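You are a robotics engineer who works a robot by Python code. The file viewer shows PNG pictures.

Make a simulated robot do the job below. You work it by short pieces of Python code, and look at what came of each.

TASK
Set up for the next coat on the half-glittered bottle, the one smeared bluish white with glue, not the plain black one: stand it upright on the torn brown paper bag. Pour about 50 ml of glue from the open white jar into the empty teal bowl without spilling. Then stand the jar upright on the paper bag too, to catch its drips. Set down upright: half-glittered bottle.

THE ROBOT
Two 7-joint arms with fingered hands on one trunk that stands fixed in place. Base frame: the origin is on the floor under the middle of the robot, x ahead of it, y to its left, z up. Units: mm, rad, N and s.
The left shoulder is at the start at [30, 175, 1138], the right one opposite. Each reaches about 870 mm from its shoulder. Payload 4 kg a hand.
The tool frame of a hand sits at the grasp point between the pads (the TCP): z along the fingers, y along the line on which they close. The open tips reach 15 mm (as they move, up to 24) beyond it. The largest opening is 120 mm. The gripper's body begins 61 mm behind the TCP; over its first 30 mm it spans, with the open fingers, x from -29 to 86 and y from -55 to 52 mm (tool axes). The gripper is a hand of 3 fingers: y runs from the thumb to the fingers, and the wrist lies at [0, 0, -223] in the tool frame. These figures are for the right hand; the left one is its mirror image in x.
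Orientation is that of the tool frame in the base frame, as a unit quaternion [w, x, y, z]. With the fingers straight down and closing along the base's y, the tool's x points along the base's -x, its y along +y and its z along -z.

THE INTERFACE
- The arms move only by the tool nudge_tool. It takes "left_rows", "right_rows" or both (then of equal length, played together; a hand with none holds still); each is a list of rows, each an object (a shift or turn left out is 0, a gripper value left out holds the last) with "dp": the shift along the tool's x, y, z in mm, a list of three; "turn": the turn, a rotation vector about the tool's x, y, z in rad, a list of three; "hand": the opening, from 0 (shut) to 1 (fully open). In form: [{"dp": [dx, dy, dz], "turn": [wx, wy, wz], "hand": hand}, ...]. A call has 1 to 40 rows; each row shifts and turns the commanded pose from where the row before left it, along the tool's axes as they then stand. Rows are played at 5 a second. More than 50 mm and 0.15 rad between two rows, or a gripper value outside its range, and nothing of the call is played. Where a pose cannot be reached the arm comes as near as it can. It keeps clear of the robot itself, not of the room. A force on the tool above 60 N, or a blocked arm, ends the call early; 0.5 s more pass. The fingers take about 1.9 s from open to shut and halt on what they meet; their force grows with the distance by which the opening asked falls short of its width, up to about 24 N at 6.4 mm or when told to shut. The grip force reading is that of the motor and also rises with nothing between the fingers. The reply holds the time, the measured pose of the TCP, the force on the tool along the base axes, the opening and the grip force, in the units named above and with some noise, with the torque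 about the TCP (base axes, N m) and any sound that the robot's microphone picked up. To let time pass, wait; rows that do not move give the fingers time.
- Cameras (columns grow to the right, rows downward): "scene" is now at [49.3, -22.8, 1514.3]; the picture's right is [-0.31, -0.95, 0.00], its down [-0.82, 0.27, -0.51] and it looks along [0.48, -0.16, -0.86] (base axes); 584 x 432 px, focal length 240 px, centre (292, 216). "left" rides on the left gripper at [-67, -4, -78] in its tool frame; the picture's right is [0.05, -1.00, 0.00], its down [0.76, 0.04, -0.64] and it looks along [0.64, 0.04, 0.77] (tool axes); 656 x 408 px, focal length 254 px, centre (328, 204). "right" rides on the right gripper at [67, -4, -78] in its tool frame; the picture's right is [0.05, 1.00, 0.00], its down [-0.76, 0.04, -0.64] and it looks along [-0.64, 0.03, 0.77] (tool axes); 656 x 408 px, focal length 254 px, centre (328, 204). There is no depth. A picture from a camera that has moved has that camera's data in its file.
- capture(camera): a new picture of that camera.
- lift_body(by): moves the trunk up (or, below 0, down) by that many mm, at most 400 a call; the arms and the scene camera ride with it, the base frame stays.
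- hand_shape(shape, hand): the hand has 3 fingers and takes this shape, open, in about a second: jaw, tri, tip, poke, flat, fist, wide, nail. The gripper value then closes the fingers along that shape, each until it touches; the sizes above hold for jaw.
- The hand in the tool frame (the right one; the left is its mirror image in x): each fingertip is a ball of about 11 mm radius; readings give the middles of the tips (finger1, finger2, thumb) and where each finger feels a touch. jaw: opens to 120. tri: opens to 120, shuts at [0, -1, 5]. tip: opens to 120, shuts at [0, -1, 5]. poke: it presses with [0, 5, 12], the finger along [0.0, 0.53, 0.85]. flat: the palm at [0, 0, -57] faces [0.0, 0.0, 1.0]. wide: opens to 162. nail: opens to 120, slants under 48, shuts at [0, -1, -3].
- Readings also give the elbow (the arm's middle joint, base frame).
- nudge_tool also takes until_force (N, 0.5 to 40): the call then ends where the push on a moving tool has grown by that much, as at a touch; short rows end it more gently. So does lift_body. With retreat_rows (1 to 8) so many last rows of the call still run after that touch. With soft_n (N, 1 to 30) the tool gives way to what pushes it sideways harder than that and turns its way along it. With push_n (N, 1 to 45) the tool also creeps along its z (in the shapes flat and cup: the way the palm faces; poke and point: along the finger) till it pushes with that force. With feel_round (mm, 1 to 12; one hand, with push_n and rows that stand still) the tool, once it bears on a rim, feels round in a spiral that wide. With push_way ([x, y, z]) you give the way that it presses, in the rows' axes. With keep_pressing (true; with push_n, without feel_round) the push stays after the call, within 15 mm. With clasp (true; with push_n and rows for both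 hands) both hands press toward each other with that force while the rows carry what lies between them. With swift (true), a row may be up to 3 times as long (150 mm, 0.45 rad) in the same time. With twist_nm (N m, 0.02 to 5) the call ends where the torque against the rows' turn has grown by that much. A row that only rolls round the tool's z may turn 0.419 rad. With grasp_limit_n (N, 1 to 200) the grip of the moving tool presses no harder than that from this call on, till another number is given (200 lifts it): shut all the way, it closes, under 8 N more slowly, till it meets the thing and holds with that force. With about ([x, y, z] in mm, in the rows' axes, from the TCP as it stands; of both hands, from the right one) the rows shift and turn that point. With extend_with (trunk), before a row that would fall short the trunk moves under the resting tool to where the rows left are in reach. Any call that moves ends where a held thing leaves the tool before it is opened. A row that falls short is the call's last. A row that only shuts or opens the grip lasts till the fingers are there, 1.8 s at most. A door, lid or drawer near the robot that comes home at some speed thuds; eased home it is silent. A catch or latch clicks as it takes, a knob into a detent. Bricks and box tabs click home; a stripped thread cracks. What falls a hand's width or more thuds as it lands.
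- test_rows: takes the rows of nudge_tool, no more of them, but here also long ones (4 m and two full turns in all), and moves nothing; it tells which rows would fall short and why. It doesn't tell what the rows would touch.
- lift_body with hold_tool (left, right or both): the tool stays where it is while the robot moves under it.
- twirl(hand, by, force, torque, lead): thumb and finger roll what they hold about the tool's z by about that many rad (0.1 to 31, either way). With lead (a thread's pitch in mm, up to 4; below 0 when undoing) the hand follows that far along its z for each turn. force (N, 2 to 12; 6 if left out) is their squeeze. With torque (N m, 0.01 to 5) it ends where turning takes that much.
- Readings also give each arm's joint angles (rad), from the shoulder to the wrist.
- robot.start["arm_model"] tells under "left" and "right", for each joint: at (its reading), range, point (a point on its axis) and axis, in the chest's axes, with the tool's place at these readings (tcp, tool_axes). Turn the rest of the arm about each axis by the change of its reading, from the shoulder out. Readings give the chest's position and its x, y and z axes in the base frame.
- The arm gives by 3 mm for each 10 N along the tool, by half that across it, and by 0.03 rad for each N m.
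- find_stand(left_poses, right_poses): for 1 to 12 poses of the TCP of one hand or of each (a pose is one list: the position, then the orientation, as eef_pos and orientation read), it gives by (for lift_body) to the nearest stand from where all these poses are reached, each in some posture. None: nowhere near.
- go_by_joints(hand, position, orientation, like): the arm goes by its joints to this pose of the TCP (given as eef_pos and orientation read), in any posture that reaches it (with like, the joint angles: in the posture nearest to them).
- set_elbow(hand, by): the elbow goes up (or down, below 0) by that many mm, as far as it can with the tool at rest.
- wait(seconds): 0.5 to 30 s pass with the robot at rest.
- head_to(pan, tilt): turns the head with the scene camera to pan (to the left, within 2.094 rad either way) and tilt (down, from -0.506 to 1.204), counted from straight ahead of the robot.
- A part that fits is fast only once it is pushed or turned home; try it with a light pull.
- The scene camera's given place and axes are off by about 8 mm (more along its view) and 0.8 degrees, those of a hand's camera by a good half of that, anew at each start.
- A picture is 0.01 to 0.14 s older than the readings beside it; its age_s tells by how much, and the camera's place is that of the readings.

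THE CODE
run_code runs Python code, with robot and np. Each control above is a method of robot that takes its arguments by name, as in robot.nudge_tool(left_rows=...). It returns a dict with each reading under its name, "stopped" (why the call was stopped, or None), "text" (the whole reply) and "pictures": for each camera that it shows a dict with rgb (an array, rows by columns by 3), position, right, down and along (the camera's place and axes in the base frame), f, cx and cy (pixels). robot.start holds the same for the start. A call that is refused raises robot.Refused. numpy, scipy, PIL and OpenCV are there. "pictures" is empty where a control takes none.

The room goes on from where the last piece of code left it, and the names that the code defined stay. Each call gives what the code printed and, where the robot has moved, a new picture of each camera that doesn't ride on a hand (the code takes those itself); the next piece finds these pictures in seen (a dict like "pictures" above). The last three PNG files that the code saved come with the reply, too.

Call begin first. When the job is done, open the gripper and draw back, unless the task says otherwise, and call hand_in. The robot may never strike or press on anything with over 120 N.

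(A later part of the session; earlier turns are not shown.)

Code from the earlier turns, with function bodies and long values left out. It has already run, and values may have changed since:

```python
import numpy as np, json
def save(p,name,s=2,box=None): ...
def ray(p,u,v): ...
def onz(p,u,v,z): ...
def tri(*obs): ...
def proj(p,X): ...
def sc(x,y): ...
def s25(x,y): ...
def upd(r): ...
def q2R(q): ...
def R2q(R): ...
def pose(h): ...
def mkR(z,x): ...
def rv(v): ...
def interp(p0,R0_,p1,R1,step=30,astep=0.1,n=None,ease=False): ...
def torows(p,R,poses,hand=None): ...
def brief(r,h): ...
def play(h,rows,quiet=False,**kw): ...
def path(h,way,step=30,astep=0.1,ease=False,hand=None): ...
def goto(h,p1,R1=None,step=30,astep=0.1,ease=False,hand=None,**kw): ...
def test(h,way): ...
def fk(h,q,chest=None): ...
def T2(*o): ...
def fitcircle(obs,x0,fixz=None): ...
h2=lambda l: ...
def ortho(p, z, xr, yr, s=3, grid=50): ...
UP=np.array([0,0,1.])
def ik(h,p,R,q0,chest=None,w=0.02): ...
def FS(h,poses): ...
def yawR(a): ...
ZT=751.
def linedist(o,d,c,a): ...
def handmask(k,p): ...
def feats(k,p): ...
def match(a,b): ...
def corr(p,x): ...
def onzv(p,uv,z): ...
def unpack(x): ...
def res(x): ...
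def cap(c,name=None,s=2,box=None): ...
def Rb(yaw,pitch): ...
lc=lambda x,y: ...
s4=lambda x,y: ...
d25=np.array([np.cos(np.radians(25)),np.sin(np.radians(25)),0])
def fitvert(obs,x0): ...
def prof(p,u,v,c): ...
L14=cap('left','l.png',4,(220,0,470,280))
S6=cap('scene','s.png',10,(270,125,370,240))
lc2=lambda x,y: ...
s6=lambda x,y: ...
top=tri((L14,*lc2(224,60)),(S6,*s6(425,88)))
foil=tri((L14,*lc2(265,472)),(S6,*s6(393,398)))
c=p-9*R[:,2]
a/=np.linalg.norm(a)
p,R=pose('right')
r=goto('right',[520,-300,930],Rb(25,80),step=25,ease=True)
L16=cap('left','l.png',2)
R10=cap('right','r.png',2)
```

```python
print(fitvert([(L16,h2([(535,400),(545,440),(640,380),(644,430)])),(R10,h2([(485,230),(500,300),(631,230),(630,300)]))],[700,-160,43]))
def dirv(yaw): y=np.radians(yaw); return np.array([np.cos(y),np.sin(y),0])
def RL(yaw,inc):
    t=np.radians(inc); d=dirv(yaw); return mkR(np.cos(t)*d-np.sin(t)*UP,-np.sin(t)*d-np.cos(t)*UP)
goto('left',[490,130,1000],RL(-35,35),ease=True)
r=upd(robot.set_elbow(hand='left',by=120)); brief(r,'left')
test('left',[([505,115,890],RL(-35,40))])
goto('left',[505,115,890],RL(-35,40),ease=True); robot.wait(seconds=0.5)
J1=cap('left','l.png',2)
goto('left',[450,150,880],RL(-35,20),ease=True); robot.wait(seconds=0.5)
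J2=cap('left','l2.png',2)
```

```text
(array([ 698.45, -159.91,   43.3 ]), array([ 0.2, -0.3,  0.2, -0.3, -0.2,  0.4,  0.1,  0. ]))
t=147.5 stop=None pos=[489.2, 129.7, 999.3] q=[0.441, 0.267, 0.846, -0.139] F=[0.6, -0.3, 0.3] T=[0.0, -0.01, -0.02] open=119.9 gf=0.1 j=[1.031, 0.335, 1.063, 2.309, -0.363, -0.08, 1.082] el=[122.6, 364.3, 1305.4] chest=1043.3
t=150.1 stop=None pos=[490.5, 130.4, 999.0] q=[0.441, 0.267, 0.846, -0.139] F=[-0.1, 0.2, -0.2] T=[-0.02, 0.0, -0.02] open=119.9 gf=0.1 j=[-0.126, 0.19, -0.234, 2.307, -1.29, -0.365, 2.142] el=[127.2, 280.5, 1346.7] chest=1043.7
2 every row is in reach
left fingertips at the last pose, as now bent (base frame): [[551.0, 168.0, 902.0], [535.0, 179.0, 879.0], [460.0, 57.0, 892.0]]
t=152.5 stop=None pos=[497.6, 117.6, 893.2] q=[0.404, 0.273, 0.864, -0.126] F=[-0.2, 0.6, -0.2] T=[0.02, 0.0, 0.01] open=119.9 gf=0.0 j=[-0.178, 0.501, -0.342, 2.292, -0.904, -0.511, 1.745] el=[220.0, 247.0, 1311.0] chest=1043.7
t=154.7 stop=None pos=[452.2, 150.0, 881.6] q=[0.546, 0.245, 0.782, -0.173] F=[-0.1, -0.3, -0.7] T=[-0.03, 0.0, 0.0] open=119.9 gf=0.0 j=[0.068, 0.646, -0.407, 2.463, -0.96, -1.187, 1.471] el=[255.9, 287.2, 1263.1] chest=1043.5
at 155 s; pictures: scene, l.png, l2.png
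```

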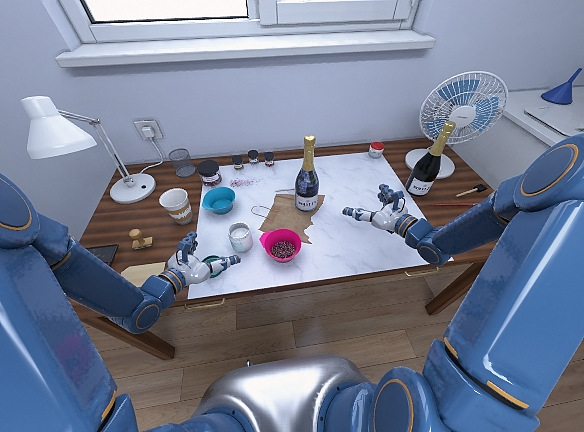

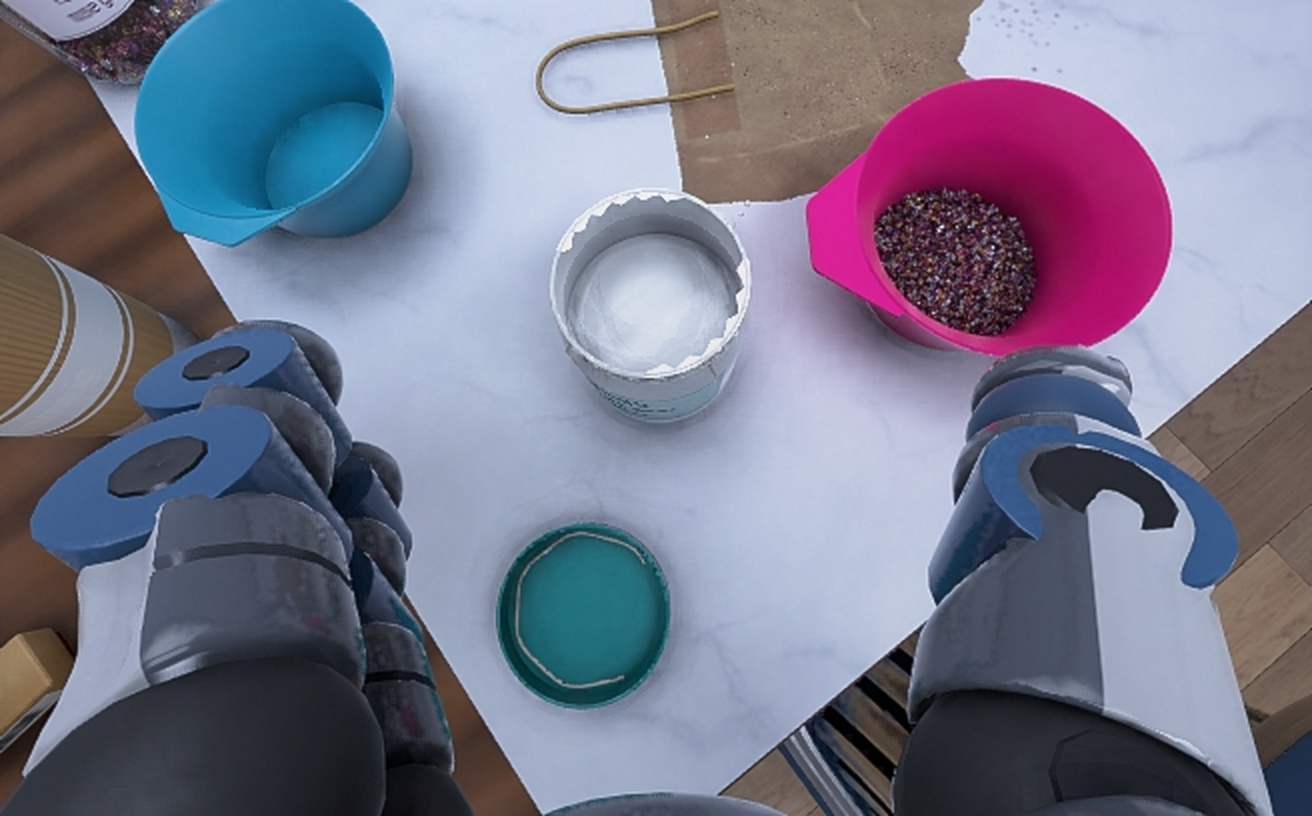

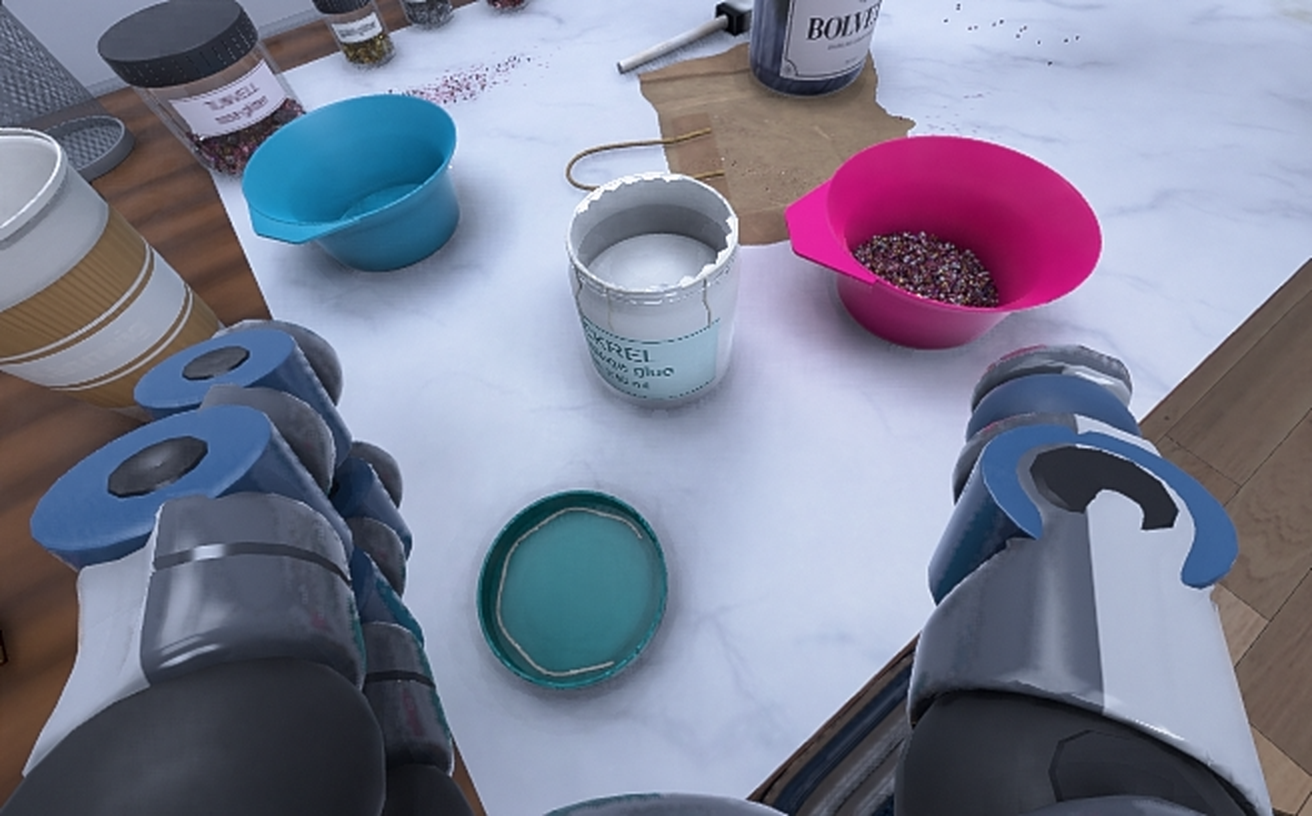

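```python
goto('left',[455,165,830],RL(-40,12),ease=True,step=15); robot.wait(seconds=0.5)
J3=cap('left','l.png',6,(250,50,410,230))
save(J1,'a.png',8,(265,85,385,220)); save(J2,'b.png',8,(270,75,385,210))
```

```text
t=156.7 stop=None pos=[455.1, 165.5, 829.0] q=[0.593, 0.266, 0.728, -0.219] F=[1.4, -0.7, -0.1] T=[-0.01, 0.0, -0.01] open=119.9 gf=0.0 j=[0.26, 0.906, -0.38, 2.274, -1.148, -1.422, 1.41] el=[299.6, 315.9, 1182.7] chest=1043.5
at 157 s; pictures: scene, l.png, a.png, b.png
```

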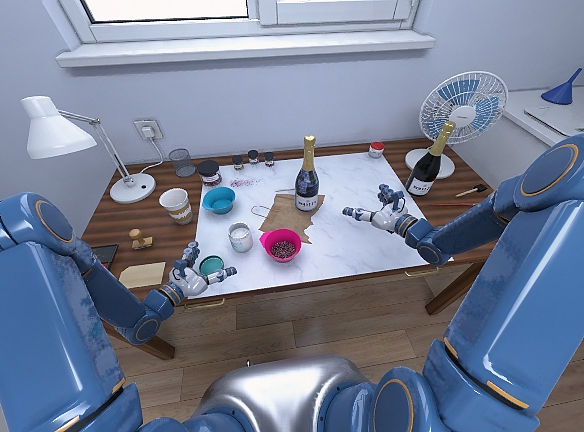

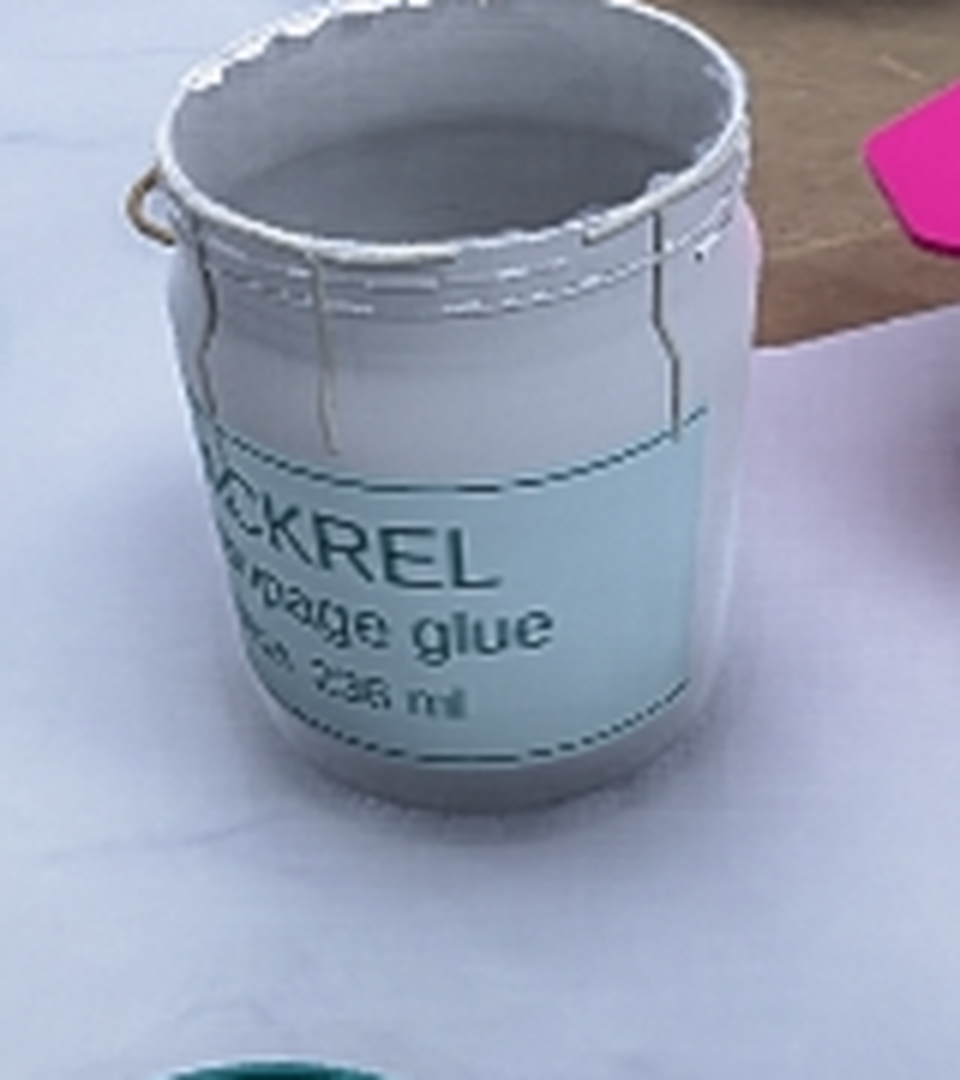

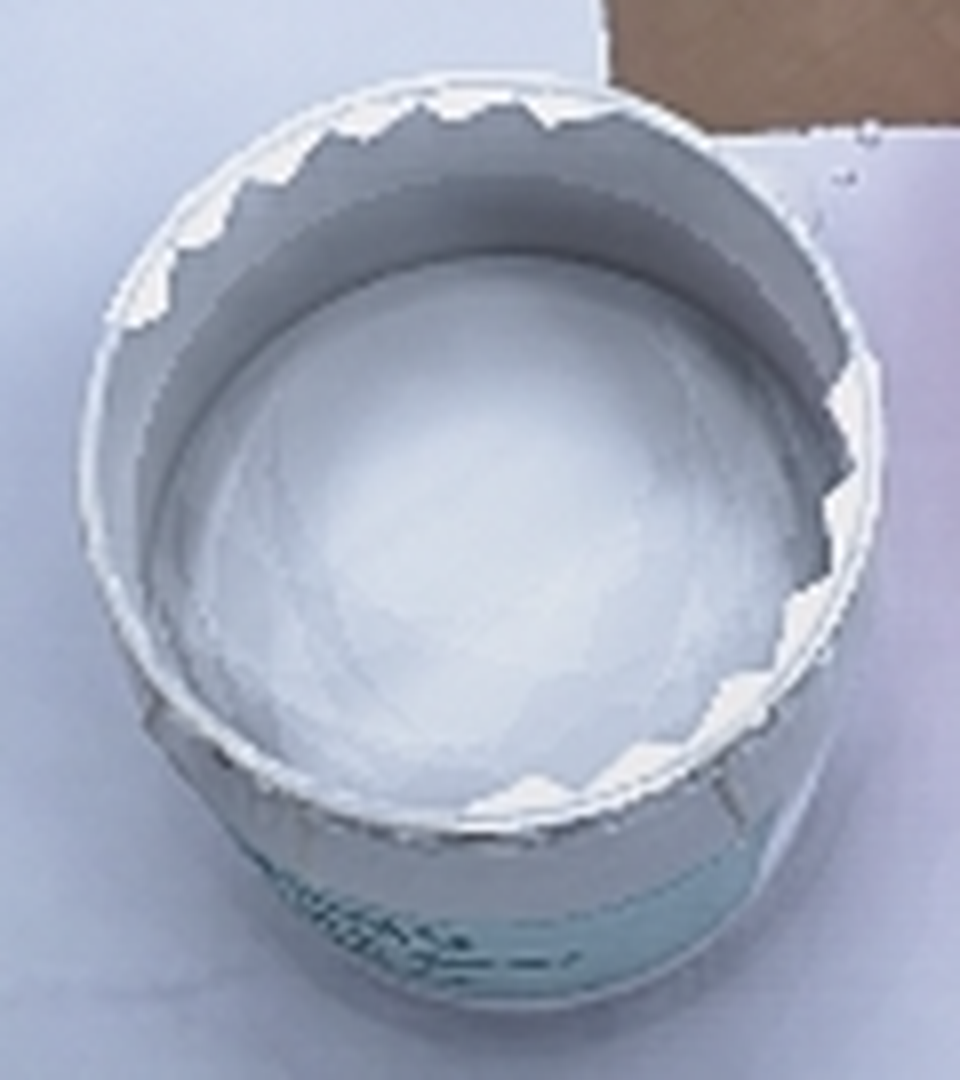

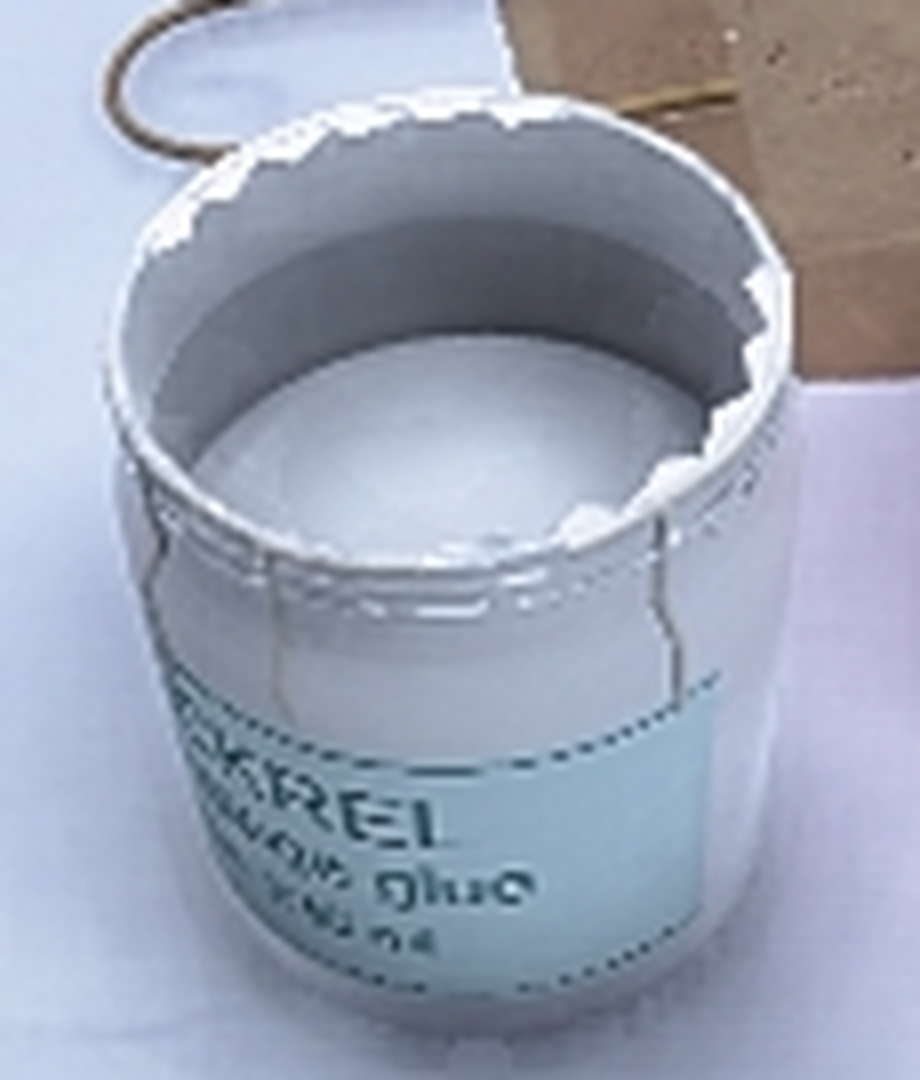

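```python
j1=lambda l:[(265+x/8,85+y/8) for x,y in l]; j2=lambda l:[(270+x/8,75+y/8) for x,y in l]; j3=lambda l:[(250+x/6,50+y/6) for x,y in l]
rim=fitcircle([(J1,j1([(490,72),(80,470),(884,440),(480,838),(220,185),(745,160),(180,720),(770,715)])),(J2,j2([(480,88),(107,350),(793,320),(420,578),(230,150),(700,160),(200,510),(680,505)])),(J3,j3([(157,155),(750,100),(400,266),(230,230),(640,212)]))],[550,87,829,34]); print('rim',rim)
print('rim inner',fitcircle([(J1,j1([(100,470),(490,97),(760,205),(835,320),(190,705),(350,795)])),(J2,j2([(122,340),(690,172),(745,250),(210,495),(350,555)])),(J3,j3([(172,150),(730,100),(400,248),(240,215)]))],[550,87,829,32]))
print('neck end',fitcircle([(J1,j1([(500,172),(280,238),(150,410),(700,232),(800,340)])),(J2,j2([(480,215),(290,260),(165,375),(650,245),(735,320)])),(J3,j3([(480,117),(300,155),(650,135)]))],[550,87,815,32]))
print('glue',fitcircle([(J1,j1([(510,253),(300,315),(165,480),(148,590),(700,310),(800,440)])),(J2,j2([(480,332),(300,375),(200,455),(620,355),(705,412)]))],[550,87,800,35]))
body=fitvert([(J2,j2([(150,680),(195,840),(795,560),(770,780)])),(J3,j3([(180,370),(235,620),(755,320),(735,600)]))],[550,87,36]); print('body',body)
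print('base',fitcircle([(J2,j2([(480,1035),(330,995),(640,990)])),(J3,j3([(470,815),(330,780),(620,780)]))],[550,87,753,34],753))
```

```text
rim (array([549.16,  87.17, 832.88,  33.54]), np.float64(1.0761624472872455))
rim inner (array([548.91,  87.63, 833.3 ,  31.3 ]), np.float64(1.1289295813060427))
neck end (array([549.67,  86.4 , 817.45,  32.91]), np.float64(1.3246941411450308))
glue (array([550.88,  86.99, 799.92,  33.98]), np.float64(0.6537372433604176))
body (array([541.19,  93.16,  34.39]), array([-0. ,  0.2,  0.1,  0.2, -0.2,  0.1, -0.5,  0.2]))
base (array([549.34,  87.15, 753.  ,  34.6 ]), np.float64(0.19777506483765706))
at 157 s; pictures: none, as the robot has not moved
```

```python
print('spout',onz(J1,808/2,200/2,803),onz(J1,812/2,268/2,803),onz(J2,786/2,207/2,803),onz(J2,793/2,252/2,803))
print('lid',fitcircle([(J1,h2([(583,521),(496,615),(671,615),(583,709)])),(J2,h2([(578,489),(477,590),(668,580),(565,690)]))],[478,183,765,37]))
goto('left',[470,165,900],RL(-25,25),ease=True)
goto('left',[625,162,880],RL(0,30),ease=True); robot.wait(seconds=0.5)
K1=cap('left','a.png',5,(230,30,430,230)); PK1=pose('left')
goto('left',[700,162,870],RL(0,45),ease=True); robot.wait(seconds=0.5)
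K2=cap('left','b.png',5,(230,70,430,270)); PK2=pose('left')
```

```text
spout [548.8   10.49 803.  ] [525.76  28.01 803.  ] [549.46  10.06 803.  ] [525.49  28.49 803.  ]
lid (array([474.9 , 184.68, 764.95,  37.52]), np.float64(0.247321072628921))
t=158.8 stop=None pos=[468.3, 164.7, 898.3] q=[0.523, 0.181, 0.825, -0.116] F=[-0.7, -0.3, -0.6] T=[-0.02, -0.05, -0.01] open=119.9 gf=0.1 j=[-0.03, 0.518, -0.389, 2.503, -0.702, -0.998, 1.484] el=[224.3, 276.9, 1295.4] chest=1043.3
t=160.8 stop=None pos=[625.1, 159.4, 882.3] q=[0.5, 0.0, 0.866, 0.003] F=[-0.1, -0.8, 0.4] T=[0.0, 0.0, 0.0] open=119.9 gf=0.1 j=[-0.328, 0.803, -0.408, 2.005, 0.103, -0.663, 1.452] el=[285.4, 181.0, 1266.4] chest=1045.0
t=162.4 stop=None pos=[700.4, 163.9, 868.2] q=[0.384, 0.003, 0.923, -0.003] F=[1.5, 0.0, 0.4] T=[0.02, -0.02, 0.0] open=119.9 gf=0.0 j=[-0.29, 0.934, -0.436, 1.525, 0.168, -0.052, 1.41] el=[310.2, 170.6, 1229.8] chest=1045.0
at 163 s; pictures: scene, a.png, b.png
```

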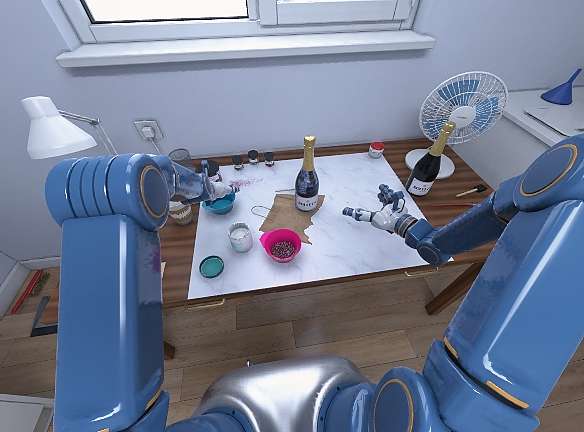

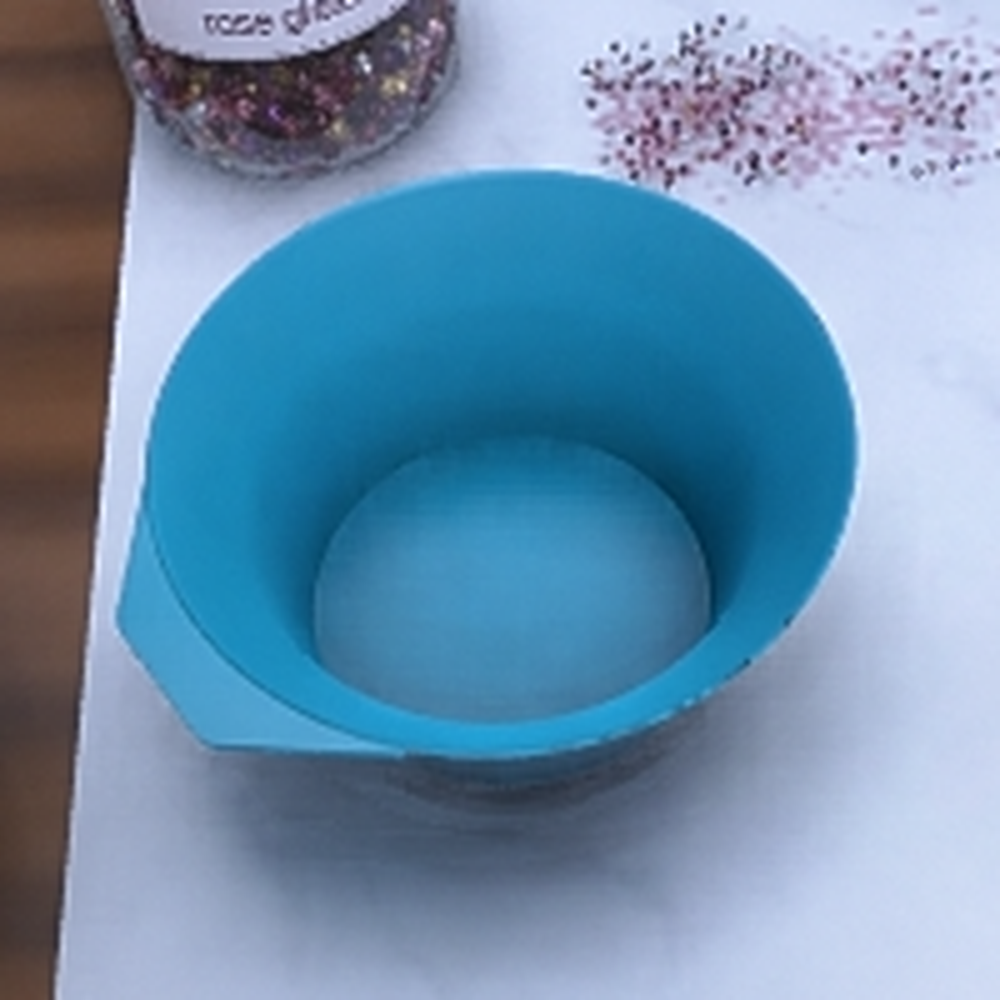

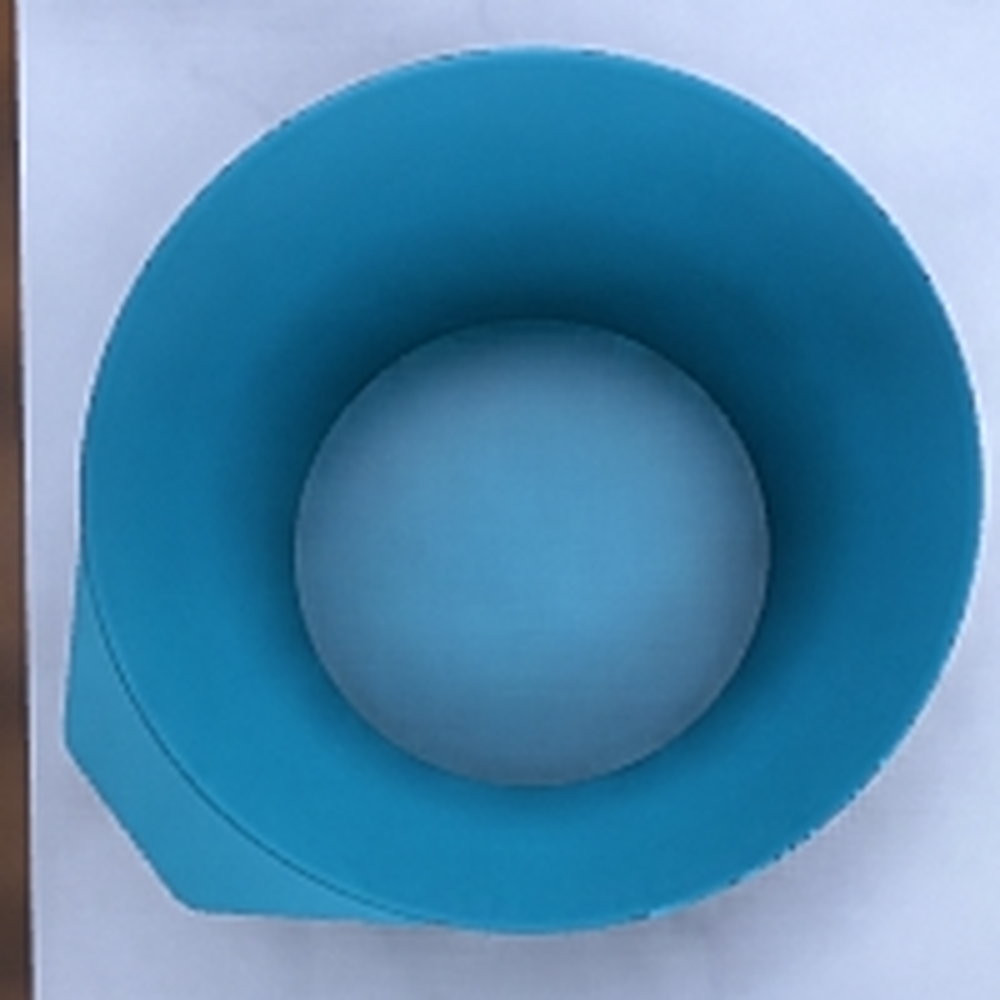

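```python
k1=lambda l:[(230+x/5,30+y/5) for x,y in l]; k2=lambda l:[(230+x/5,70+y/5) for x,y in l]
print('rim',fitcircle([(K1,k1([(530,168),(860,440),(146,475),(490,760),(250,280),(760,250),(790,625)])),(K2,k2([(540,43),(985,490),(81,480),(535,935),(220,170),(850,178),(850,805)]))],[738,162,802,59]))
print('floor',fitcircle([(K1,k1([(520,434),(314,610),(712,600),(375,485),(660,480)])),(K2,k2([(533,317),(295,555),(771,550),(533,788),(365,385),(700,385),(700,722),(365,722)]))],[738,162,753,40]))
goto('left',[600,180,900],RL(-35,35),ease=True)
JC=np.array([549.5,87.2,ZT]); Rj=RL(-72,22); Gj=JC+[0,0,44]-1.5*Rj[:,2]
prej=Gj-85*Rj[:,2]
test('left',[(prej+[0,0,50],Rj),(prej,Rj),(Gj,Rj),(Gj+[0,0,90],Rj)])
goto('left',prej+[0,0,50],Rj,ease=True,hand=0.88)
goto('left',prej,Rj,step=12,ease=True); robot.wait(seconds=0.5)
J4=cap('left','l.png',2)
```

```text
rim (array([739.42, 161.8 , 800.59,  59.77]), np.float64(1.8310582473138979))
floor (array([738.71, 161.89, 752.96,  40.52]), np.float64(0.8072222079897529))
t=165.2 stop=None pos=[601.6, 179.0, 901.5] q=[0.442, 0.267, 0.846, -0.134] F=[0.2, -0.8, -1.0] T=[0.01, 0.01, 0.01] open=119.9 gf=0.0 j=[0.801, 0.763, 0.737, 1.888, -0.668, -0.019, 1.101] el=[223.8, 404.8, 1196.2] chest=1045.0
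6 every row is in reach
left fingertips at the last pose, as now bent (base frame): [[619.0, 101.0, 898.0], [615.0, 112.0, 870.0], [480.0, 64.0, 885.0]]
t=167.7 stop=None pos=[522.4, 164.0, 877.6] q=[0.454, 0.485, 0.67, -0.331] F=[-0.4, 0.6, -0.7] T=[0.01, -0.01, -0.02] open=105.8 gf=0.0 j=[1.244, 1.442, 1.407, 1.714, -0.709, 0.834, 0.34] el=[172.2, 469.7, 976.7] chest=1043.3
t=169.4 stop=None pos=[527.3, 163.3, 826.3] q=[0.452, 0.486, 0.672, -0.328] F=[-0.2, -0.3, -0.1] T=[-0.03, 0.0, 0.0] open=105.8 gf=0.1 j=[1.239, 1.536, 1.353, 1.644, -0.759, 0.84, 0.26] el=[171.4, 458.7, 947.7] chest=1044.7
at 170 s; pictures: scene, l.png
```

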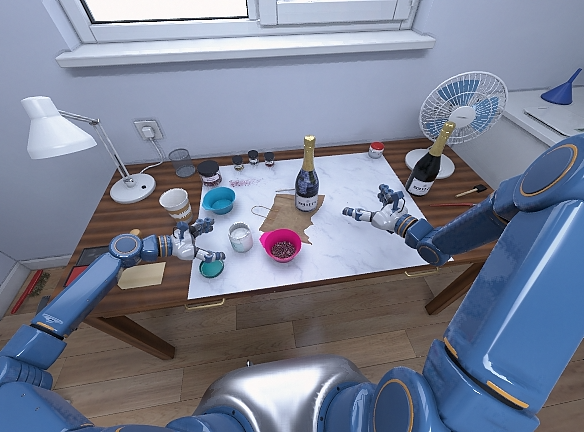

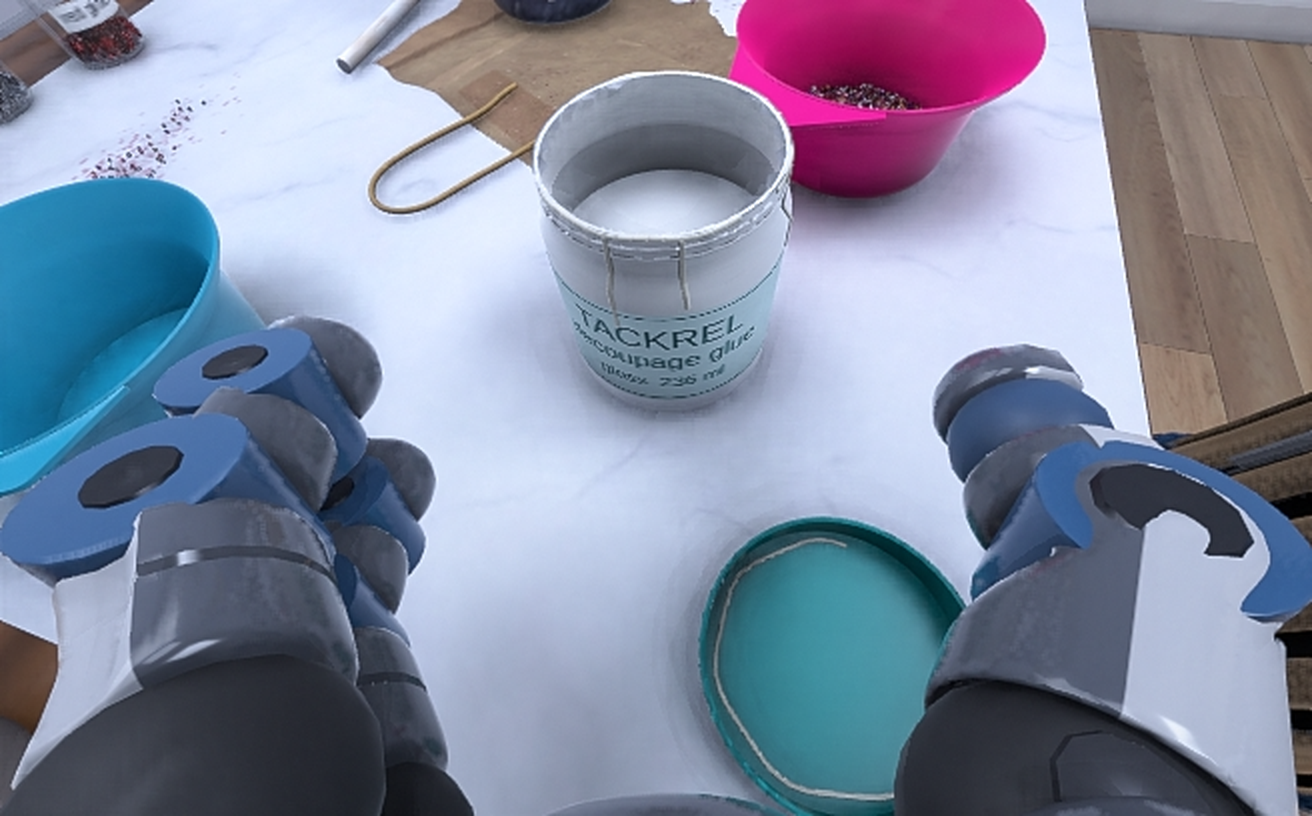

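```python
print(fitcircle([(J4,h2([(665,71),(533,155),(794,150),(650,241),(570,99),(760,96),(570,215),(750,212)]))],[550,87,832,33.5],832))
print(fitcircle([(J4,h2([(665,411),(610,393),(725,393)]))],[550,87,753,34],753))
print([linedist(*ray(J4,u/2,v/2),JC,UP) for u,v in [(548,255),(575,340),(786,250),(768,340)]])
r=upd(robot.wait(seconds=10)); print(r['left_mean force'])
goto('left',Gj,Rj,step=5,until_force=3)
r=upd(robot.wait(seconds=0.5)); print(r.get('left_touch'))
J5=cap('left','l.png',2); save(cap('scene'),'s.png',8,(170,185,310,290))
```

```text
(array([ 550.16,   84.83, -169.7 ,   33.66]), np.float64(0.8569533899601254))
(array([550.31,  87.76, 753.  ,  33.86]), np.float64(6.965204590869689e-08))
[np.float64(-35.845113134868264), np.float64(-36.37886587147579), np.float64(36.501798914702015), np.float64(37.168194478422066)]
[-0.03, 0.02, 0.02]
t=183.8 stop=None pos=[546.5, 89.5, 796.9] q=[0.449, 0.49, 0.67, -0.33] F=[0.3, -0.3, 0.1] T=[0.0, -0.01, 0.0] open=105.8 gf=0.0 j=[1.089, 1.604, 1.265, 1.613, -0.822, 0.696, 0.302] el=[212.7, 426.0, 928.6] chest=1042.1
None
at 184 s; pictures: scene, l.png, s.png
```

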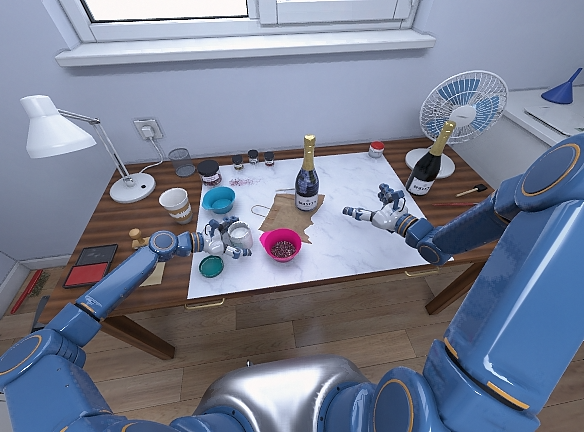

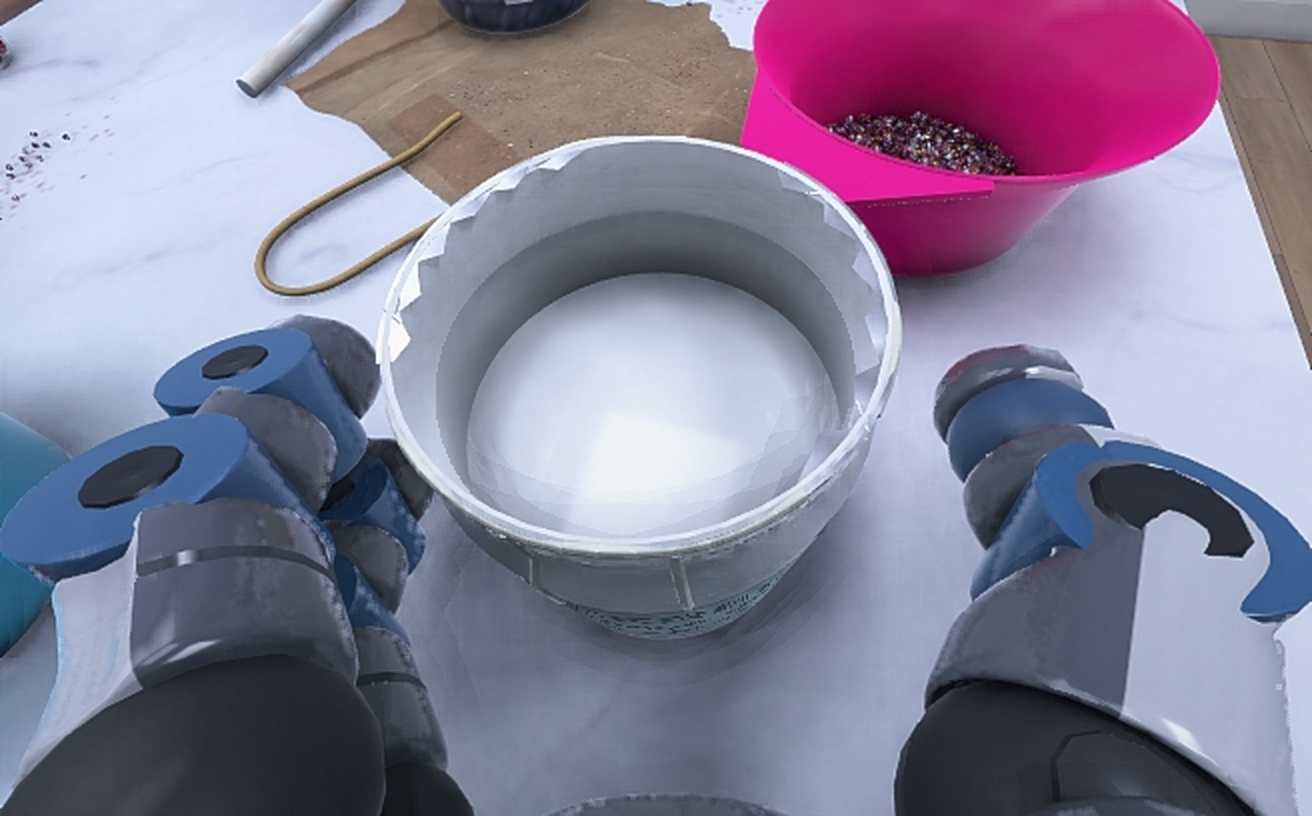

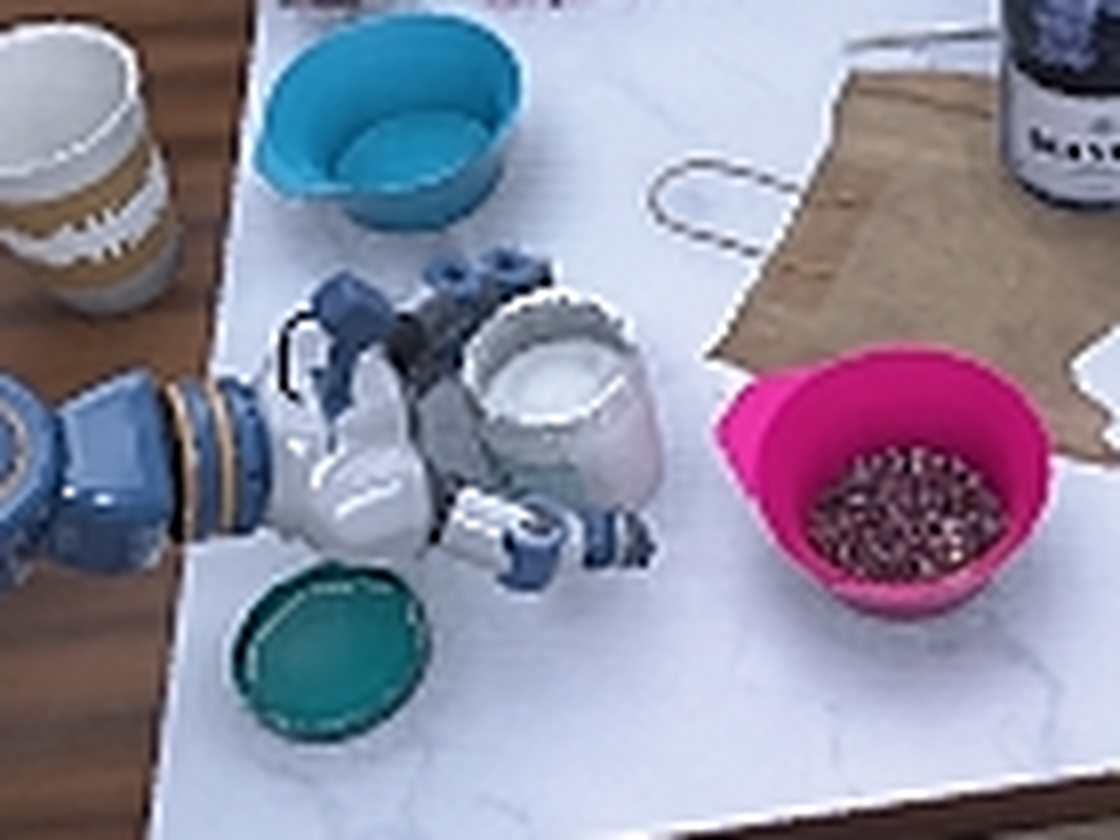

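```python
goto('left',[549.8,86.7,795],Rj,step=1.5,until_force=3)
J6=cap('left'); P6=pose('left')
r=play('left',[{'hand':0.72},{'hand':0.0},{},{}],grasp_limit_n=15); print(r['left_fingertips'],r.get('left_touch'))
J7=cap('left'); P7=pose('left')
p,R=pose('left')
r=goto('left',p+[0,0,20],R,step=3,ease=True)
r=upd(robot.wait(seconds=5)); print(r['left_mean force'],r['left_opening'],r.get('left_touch'))
J8=cap('left','l.png',3,(160,40,490,350)); P8=pose('left')
save(J6,'a.png',3,(160,40,490,350))
```

```text
t=185.4 stop=None pos=[550.6, 86.7, 794.2] q=[0.451, 0.486, 0.672, -0.329] F=[0.4, -0.6, 0.8] T=[0.03, -0.03, -0.04] open=105.8 gf=0.0 j=[1.079, 1.607, 1.262, 1.604, -0.824, 0.684, 0.307] el=[214.2, 427.3, 924.2] chest=1042.1
t=188.3 stop=None pos=[549.8, 86.7, 792.5] q=[0.451, 0.486, 0.672, -0.329] F=[0.1, 0.3, -0.8] T=[0.03, 0.01, -0.04] open=64.3 gf=14.9 j=[1.079, 1.607, 1.262, 1.602, -0.824, 0.686, 0.305] el=[214.2, 427.3, 924.2] chest=1042.1
[[-15.1, 40.7, 3.2], [15.4, 42.7, 4.9], [-0.1, -44.9, 3.4]] [[-13.6, 32.6, 1.5], [15.1, 35.4, 6.8], [-0.5, -36.0, 1.6]]
t=190.5 stop=None pos=[549.4, 87.0, 813.6] q=[0.451, 0.486, 0.672, -0.329] F=[-1.0, -1.0, -1.4] T=[-0.02, -0.03, 0.01] open=63.9 gf=15.0 j=[1.075, 1.564, 1.271, 1.637, -0.808, 0.674, 0.342] el=[219.1, 433.1, 943.7] chest=1042.1
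[0.02, 0.04, -2.2] 63.9 [[-14.6, 32.6, 2.5], [15.1, 34.6, 6.1], [0.4, -35.9, 1.3]]
at 196 s; pictures: scene, l.png, a.png
```

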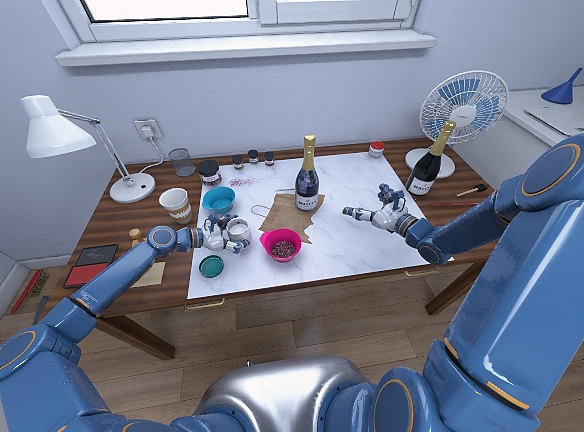

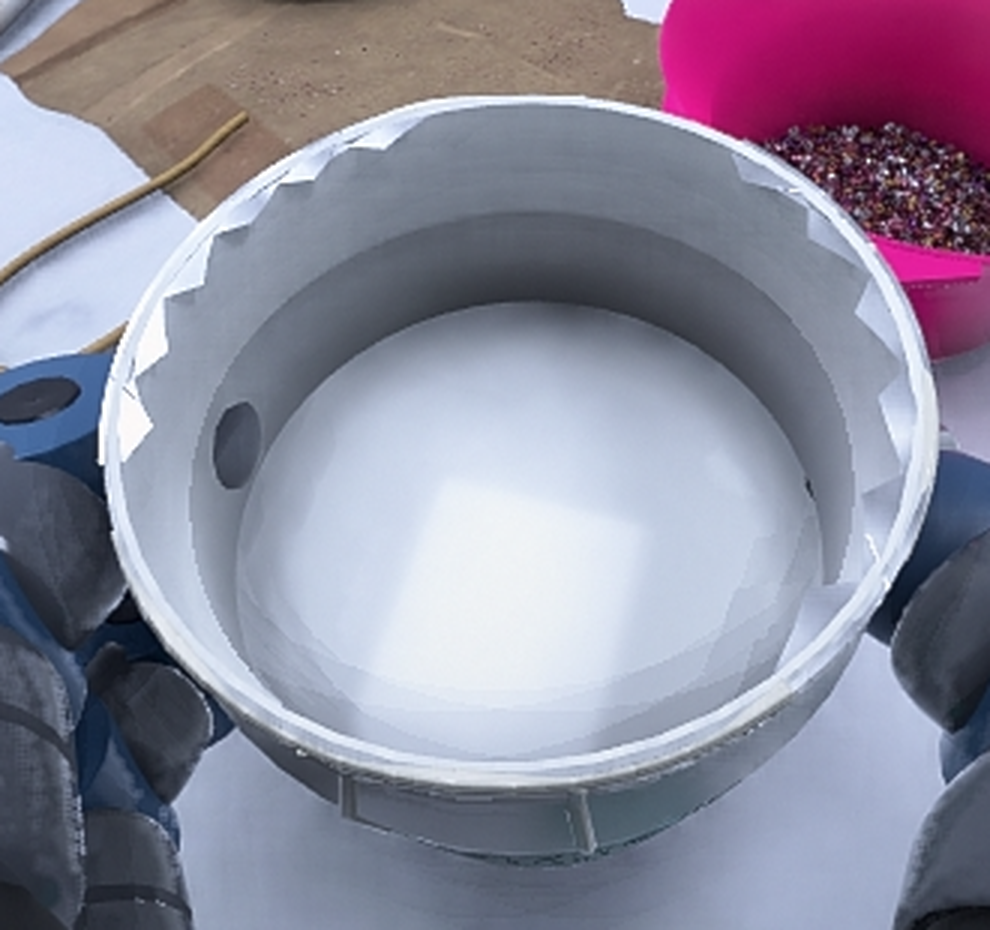

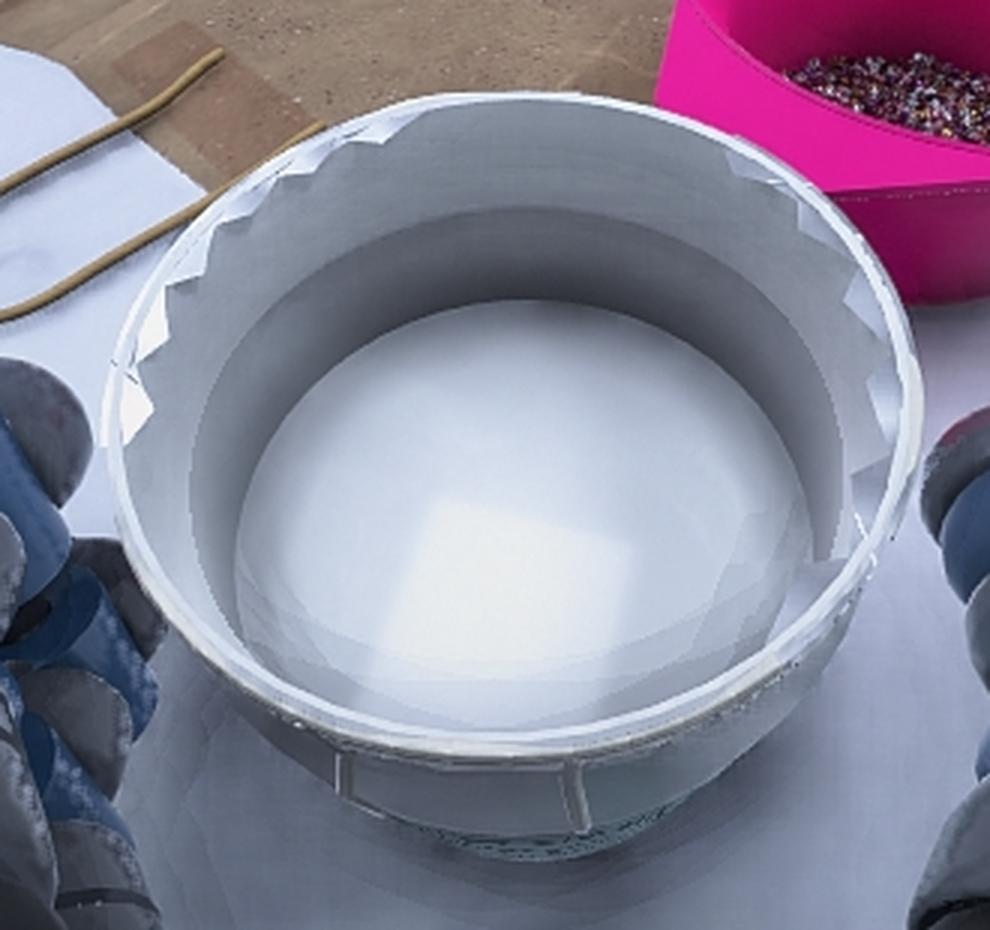

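```python
c3=lambda l:[(160+x/3,40+y/3) for x,y in l]
o6=dict(rim=c3([(530,91),(106,440),(925,420),(500,757),(230,180),(810,180),(200,660),(800,670)]),rin=c3([(122,460),(530,100),(903,420),(490,730),(220,650),(760,660)]),neck=c3([(530,208),(190,470),(843,480),(290,285),(760,290)]),glue=c3([(530,299),(236,570),(813,540),(320,378),(730,370)]))
for k,z in dict(rim=832,rin=832,neck=816,glue=799).items():
    print(k,[np.round(fitcircle([(J6,o6[k])],[550,87,0,33],zz)[0][[0,1,3]],1) for zz in (z-2,z,z+2)])
print('joint rim',fitcircle([(J6,o6['rim']),(J1,j1([(490,72),(80,470),(884,440),(480,838),(220,185),(745,160),(180,720),(770,715)])),(J4,h2([(665,71),(533,155),(794,150),(650,241),(570,99),(760,96),(570,215),(750,212)]))],[550,87,832,33]))
o8=dict(rim=c3([(530,95),(105,460),(941,440),(500,790),(230,186),(820,188),(200,688),(810,700)]),neck=c3([(535,211),(190,490),(855,500),(290,298),(770,296)]),glue=c3([(535,302),(237,570),(822,560),(320,385),(735,375)]))
for k,z in dict(rim=832,neck=816,glue=799).items():
    print(k,[np.round(fitcircle([(J8,o8[k])],[550,87,0,33],zz+21)[0][[0,1,3]],1) for zz in (z-2,z,z+2)])
print(P6[0],P7[0],P8[0])
```

```text
rim [array([550.4,  85.6,  34.8]), array([549.8,  87.1,  33.4]), array([549.2,  88.6,  32.1])]
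rin [array([550.4,  85.8,  33. ]), array([549.8,  87.3,  31.7]), array([549.2,  88.8,  30.4])]
neck [array([550.9,  84.8,  34.1]), array([550.4,  86. ,  33.1]), array([550. ,  87.2,  32.1])]
glue [array([550.1,  85.9,  35.5]), array([549.7,  86.8,  34.6]), array([549.3,  87.8,  33.8])]
joint rim (array([549.26,  87.34, 833.37,  32.99]), np.float64(1.789060580476054))
rim [array([550.4,  84.6,  35.6]), array([549.8,  86.1,  34.2]), array([549.3,  87.5,  32.8])]
neck [array([550.7,  83.5,  34.5]), array([550.2,  84.7,  33.5]), array([549.8,  85.9,  32.5])]
glue [array([550.1,  84.6,  35.9]), array([549.8,  85.5,  35. ]), array([549.5,  86.5,  34.2])]
[550.6  86.7 794.2] [549.8  86.7 792.5] [549.4  87.  813.5]
at 196 s; pictures: none, as the robot has not moved
```

```python
p8,R8_=P8
Jo=R8_.T@(np.array([549.9,86.2,772.3])-p8); Ja=R8_.T@UP; Jd=R8_.T@dirv(-72)
print(Jo,Ja,Jd)
LIP=Jo+81*Ja+33.5*Jd; print('lip',LIP)
hs=np.arange(2.25,81,0.5); rs=np.interp(hs,[2,4,60,64,81],[33,34.4,34.4,31.8,31.7])
def Vlevel(h): return float((np.pi*rs**2*0.5*np.clip((h-hs+0.25)/0.5,0,1)).sum()/1000)
def Vkeep(th,head=0):
    t=np.radians(th); c=81*np.cos(t)-31.7*np.sin(t)+head
    x0=np.clip((hs*np.cos(t)-c)/np.sin(t)/rs,-1,1)
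    return float((rs**2*(np.arccos(x0)-x0*np.sqrt(1-x0**2))*0.5).sum()/1000)
V0=Vlevel(48.5); print('V0',V0,[(th,round(Vkeep(th)),round(Vkeep(th,3))) for th in range(40,68,2)])
BW=np.array([739.0,162.0]); PY=0
def pourpose(th,dx=2,clear=11):
    R=RL(PY,22+th); t=np.radians(th)
    lip=np.r_[BW+dx*dirv(PY)[:2],802+clear+81*np.cos(t)+2.5*np.sin(t)]
    return lip-R@LIP,R
for th in (0,30,45,55,65): 
    p,R=pourpose(th); print(th,p,p-223*R[:,2],np.linalg.norm(p-223*R[:,2]-[30,175,1043]))
p,R=pose('left')
wayj=[(p+[0,0,60],R),([590,130,875],RL(-35,22)),([640,160,870],RL(0,22)),pourpose(0)]
test('left',wayj+[pourpose(t) for t in (20,40,50,60,68)])
def RR(yaw,inc): return Rb(yaw,90-inc)
wayr=[([520,-150,930],RR(50,15)),([640,15,895],RR(55,15))]
test('right',wayr)
```

```text
[37.83  0.38 16.35] [-0.93 -0.   -0.38] [-0.38 -0.    0.93]
lip [-49.83   0.01  16.91]
V0 172.5714740078257 [(40, 192, 205), (42, 184, 198), (44, 177, 191), (46, 169, 184), (48, 160, 175), (50, 150, 167), (52, 140, 157), (54, 130, 147), (56, 120, 137), (58, 110, 127), (60, 101, 117), (62, 92, 107), (64, 83, 98), (66, 74, 89)]
0 [706.66 161.99 854.13] [499.9  161.99 937.67] 481.73344591144905
30 [691.33 161.99 867.04] [ 554.04  161.99 1042.77] 524.196792215237
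45 [688.53 161.99 868.14] [ 601.4   161.99 1073.41] 572.352175535209
55 [688.65 161.99 866.77] [ 638.48  161.99 1084.06] 610.0056818183127
65 [690.36 161.99 863.77] [ 678.69  161.99 1086.47] 650.2709081972598
15 left hand would fall short: row 15 (row 15: the arm is stretched; short by 3.0 mm and 0.07 rad; no clear posture reaches the last pose from here; it does with the tool turned by [0.367, -0.367, 0.0] rad about the base axes; with extend_with the robot looks for a place from which the rows are in reach)
left fingertips at the last pose, as now bent (base frame): [[707.0, 203.0, 858.0], [676.0, 205.0, 858.0], [692.0, 117.0, 861.0]]
5 every row is in reach
right fingertips at the last pose, as now bent (base frame): [[705.0, -19.0, 907.0], [699.0, -25.0, 877.0], [584.0, 58.0, 893.0]]
at 196 s; pictures: scene
```

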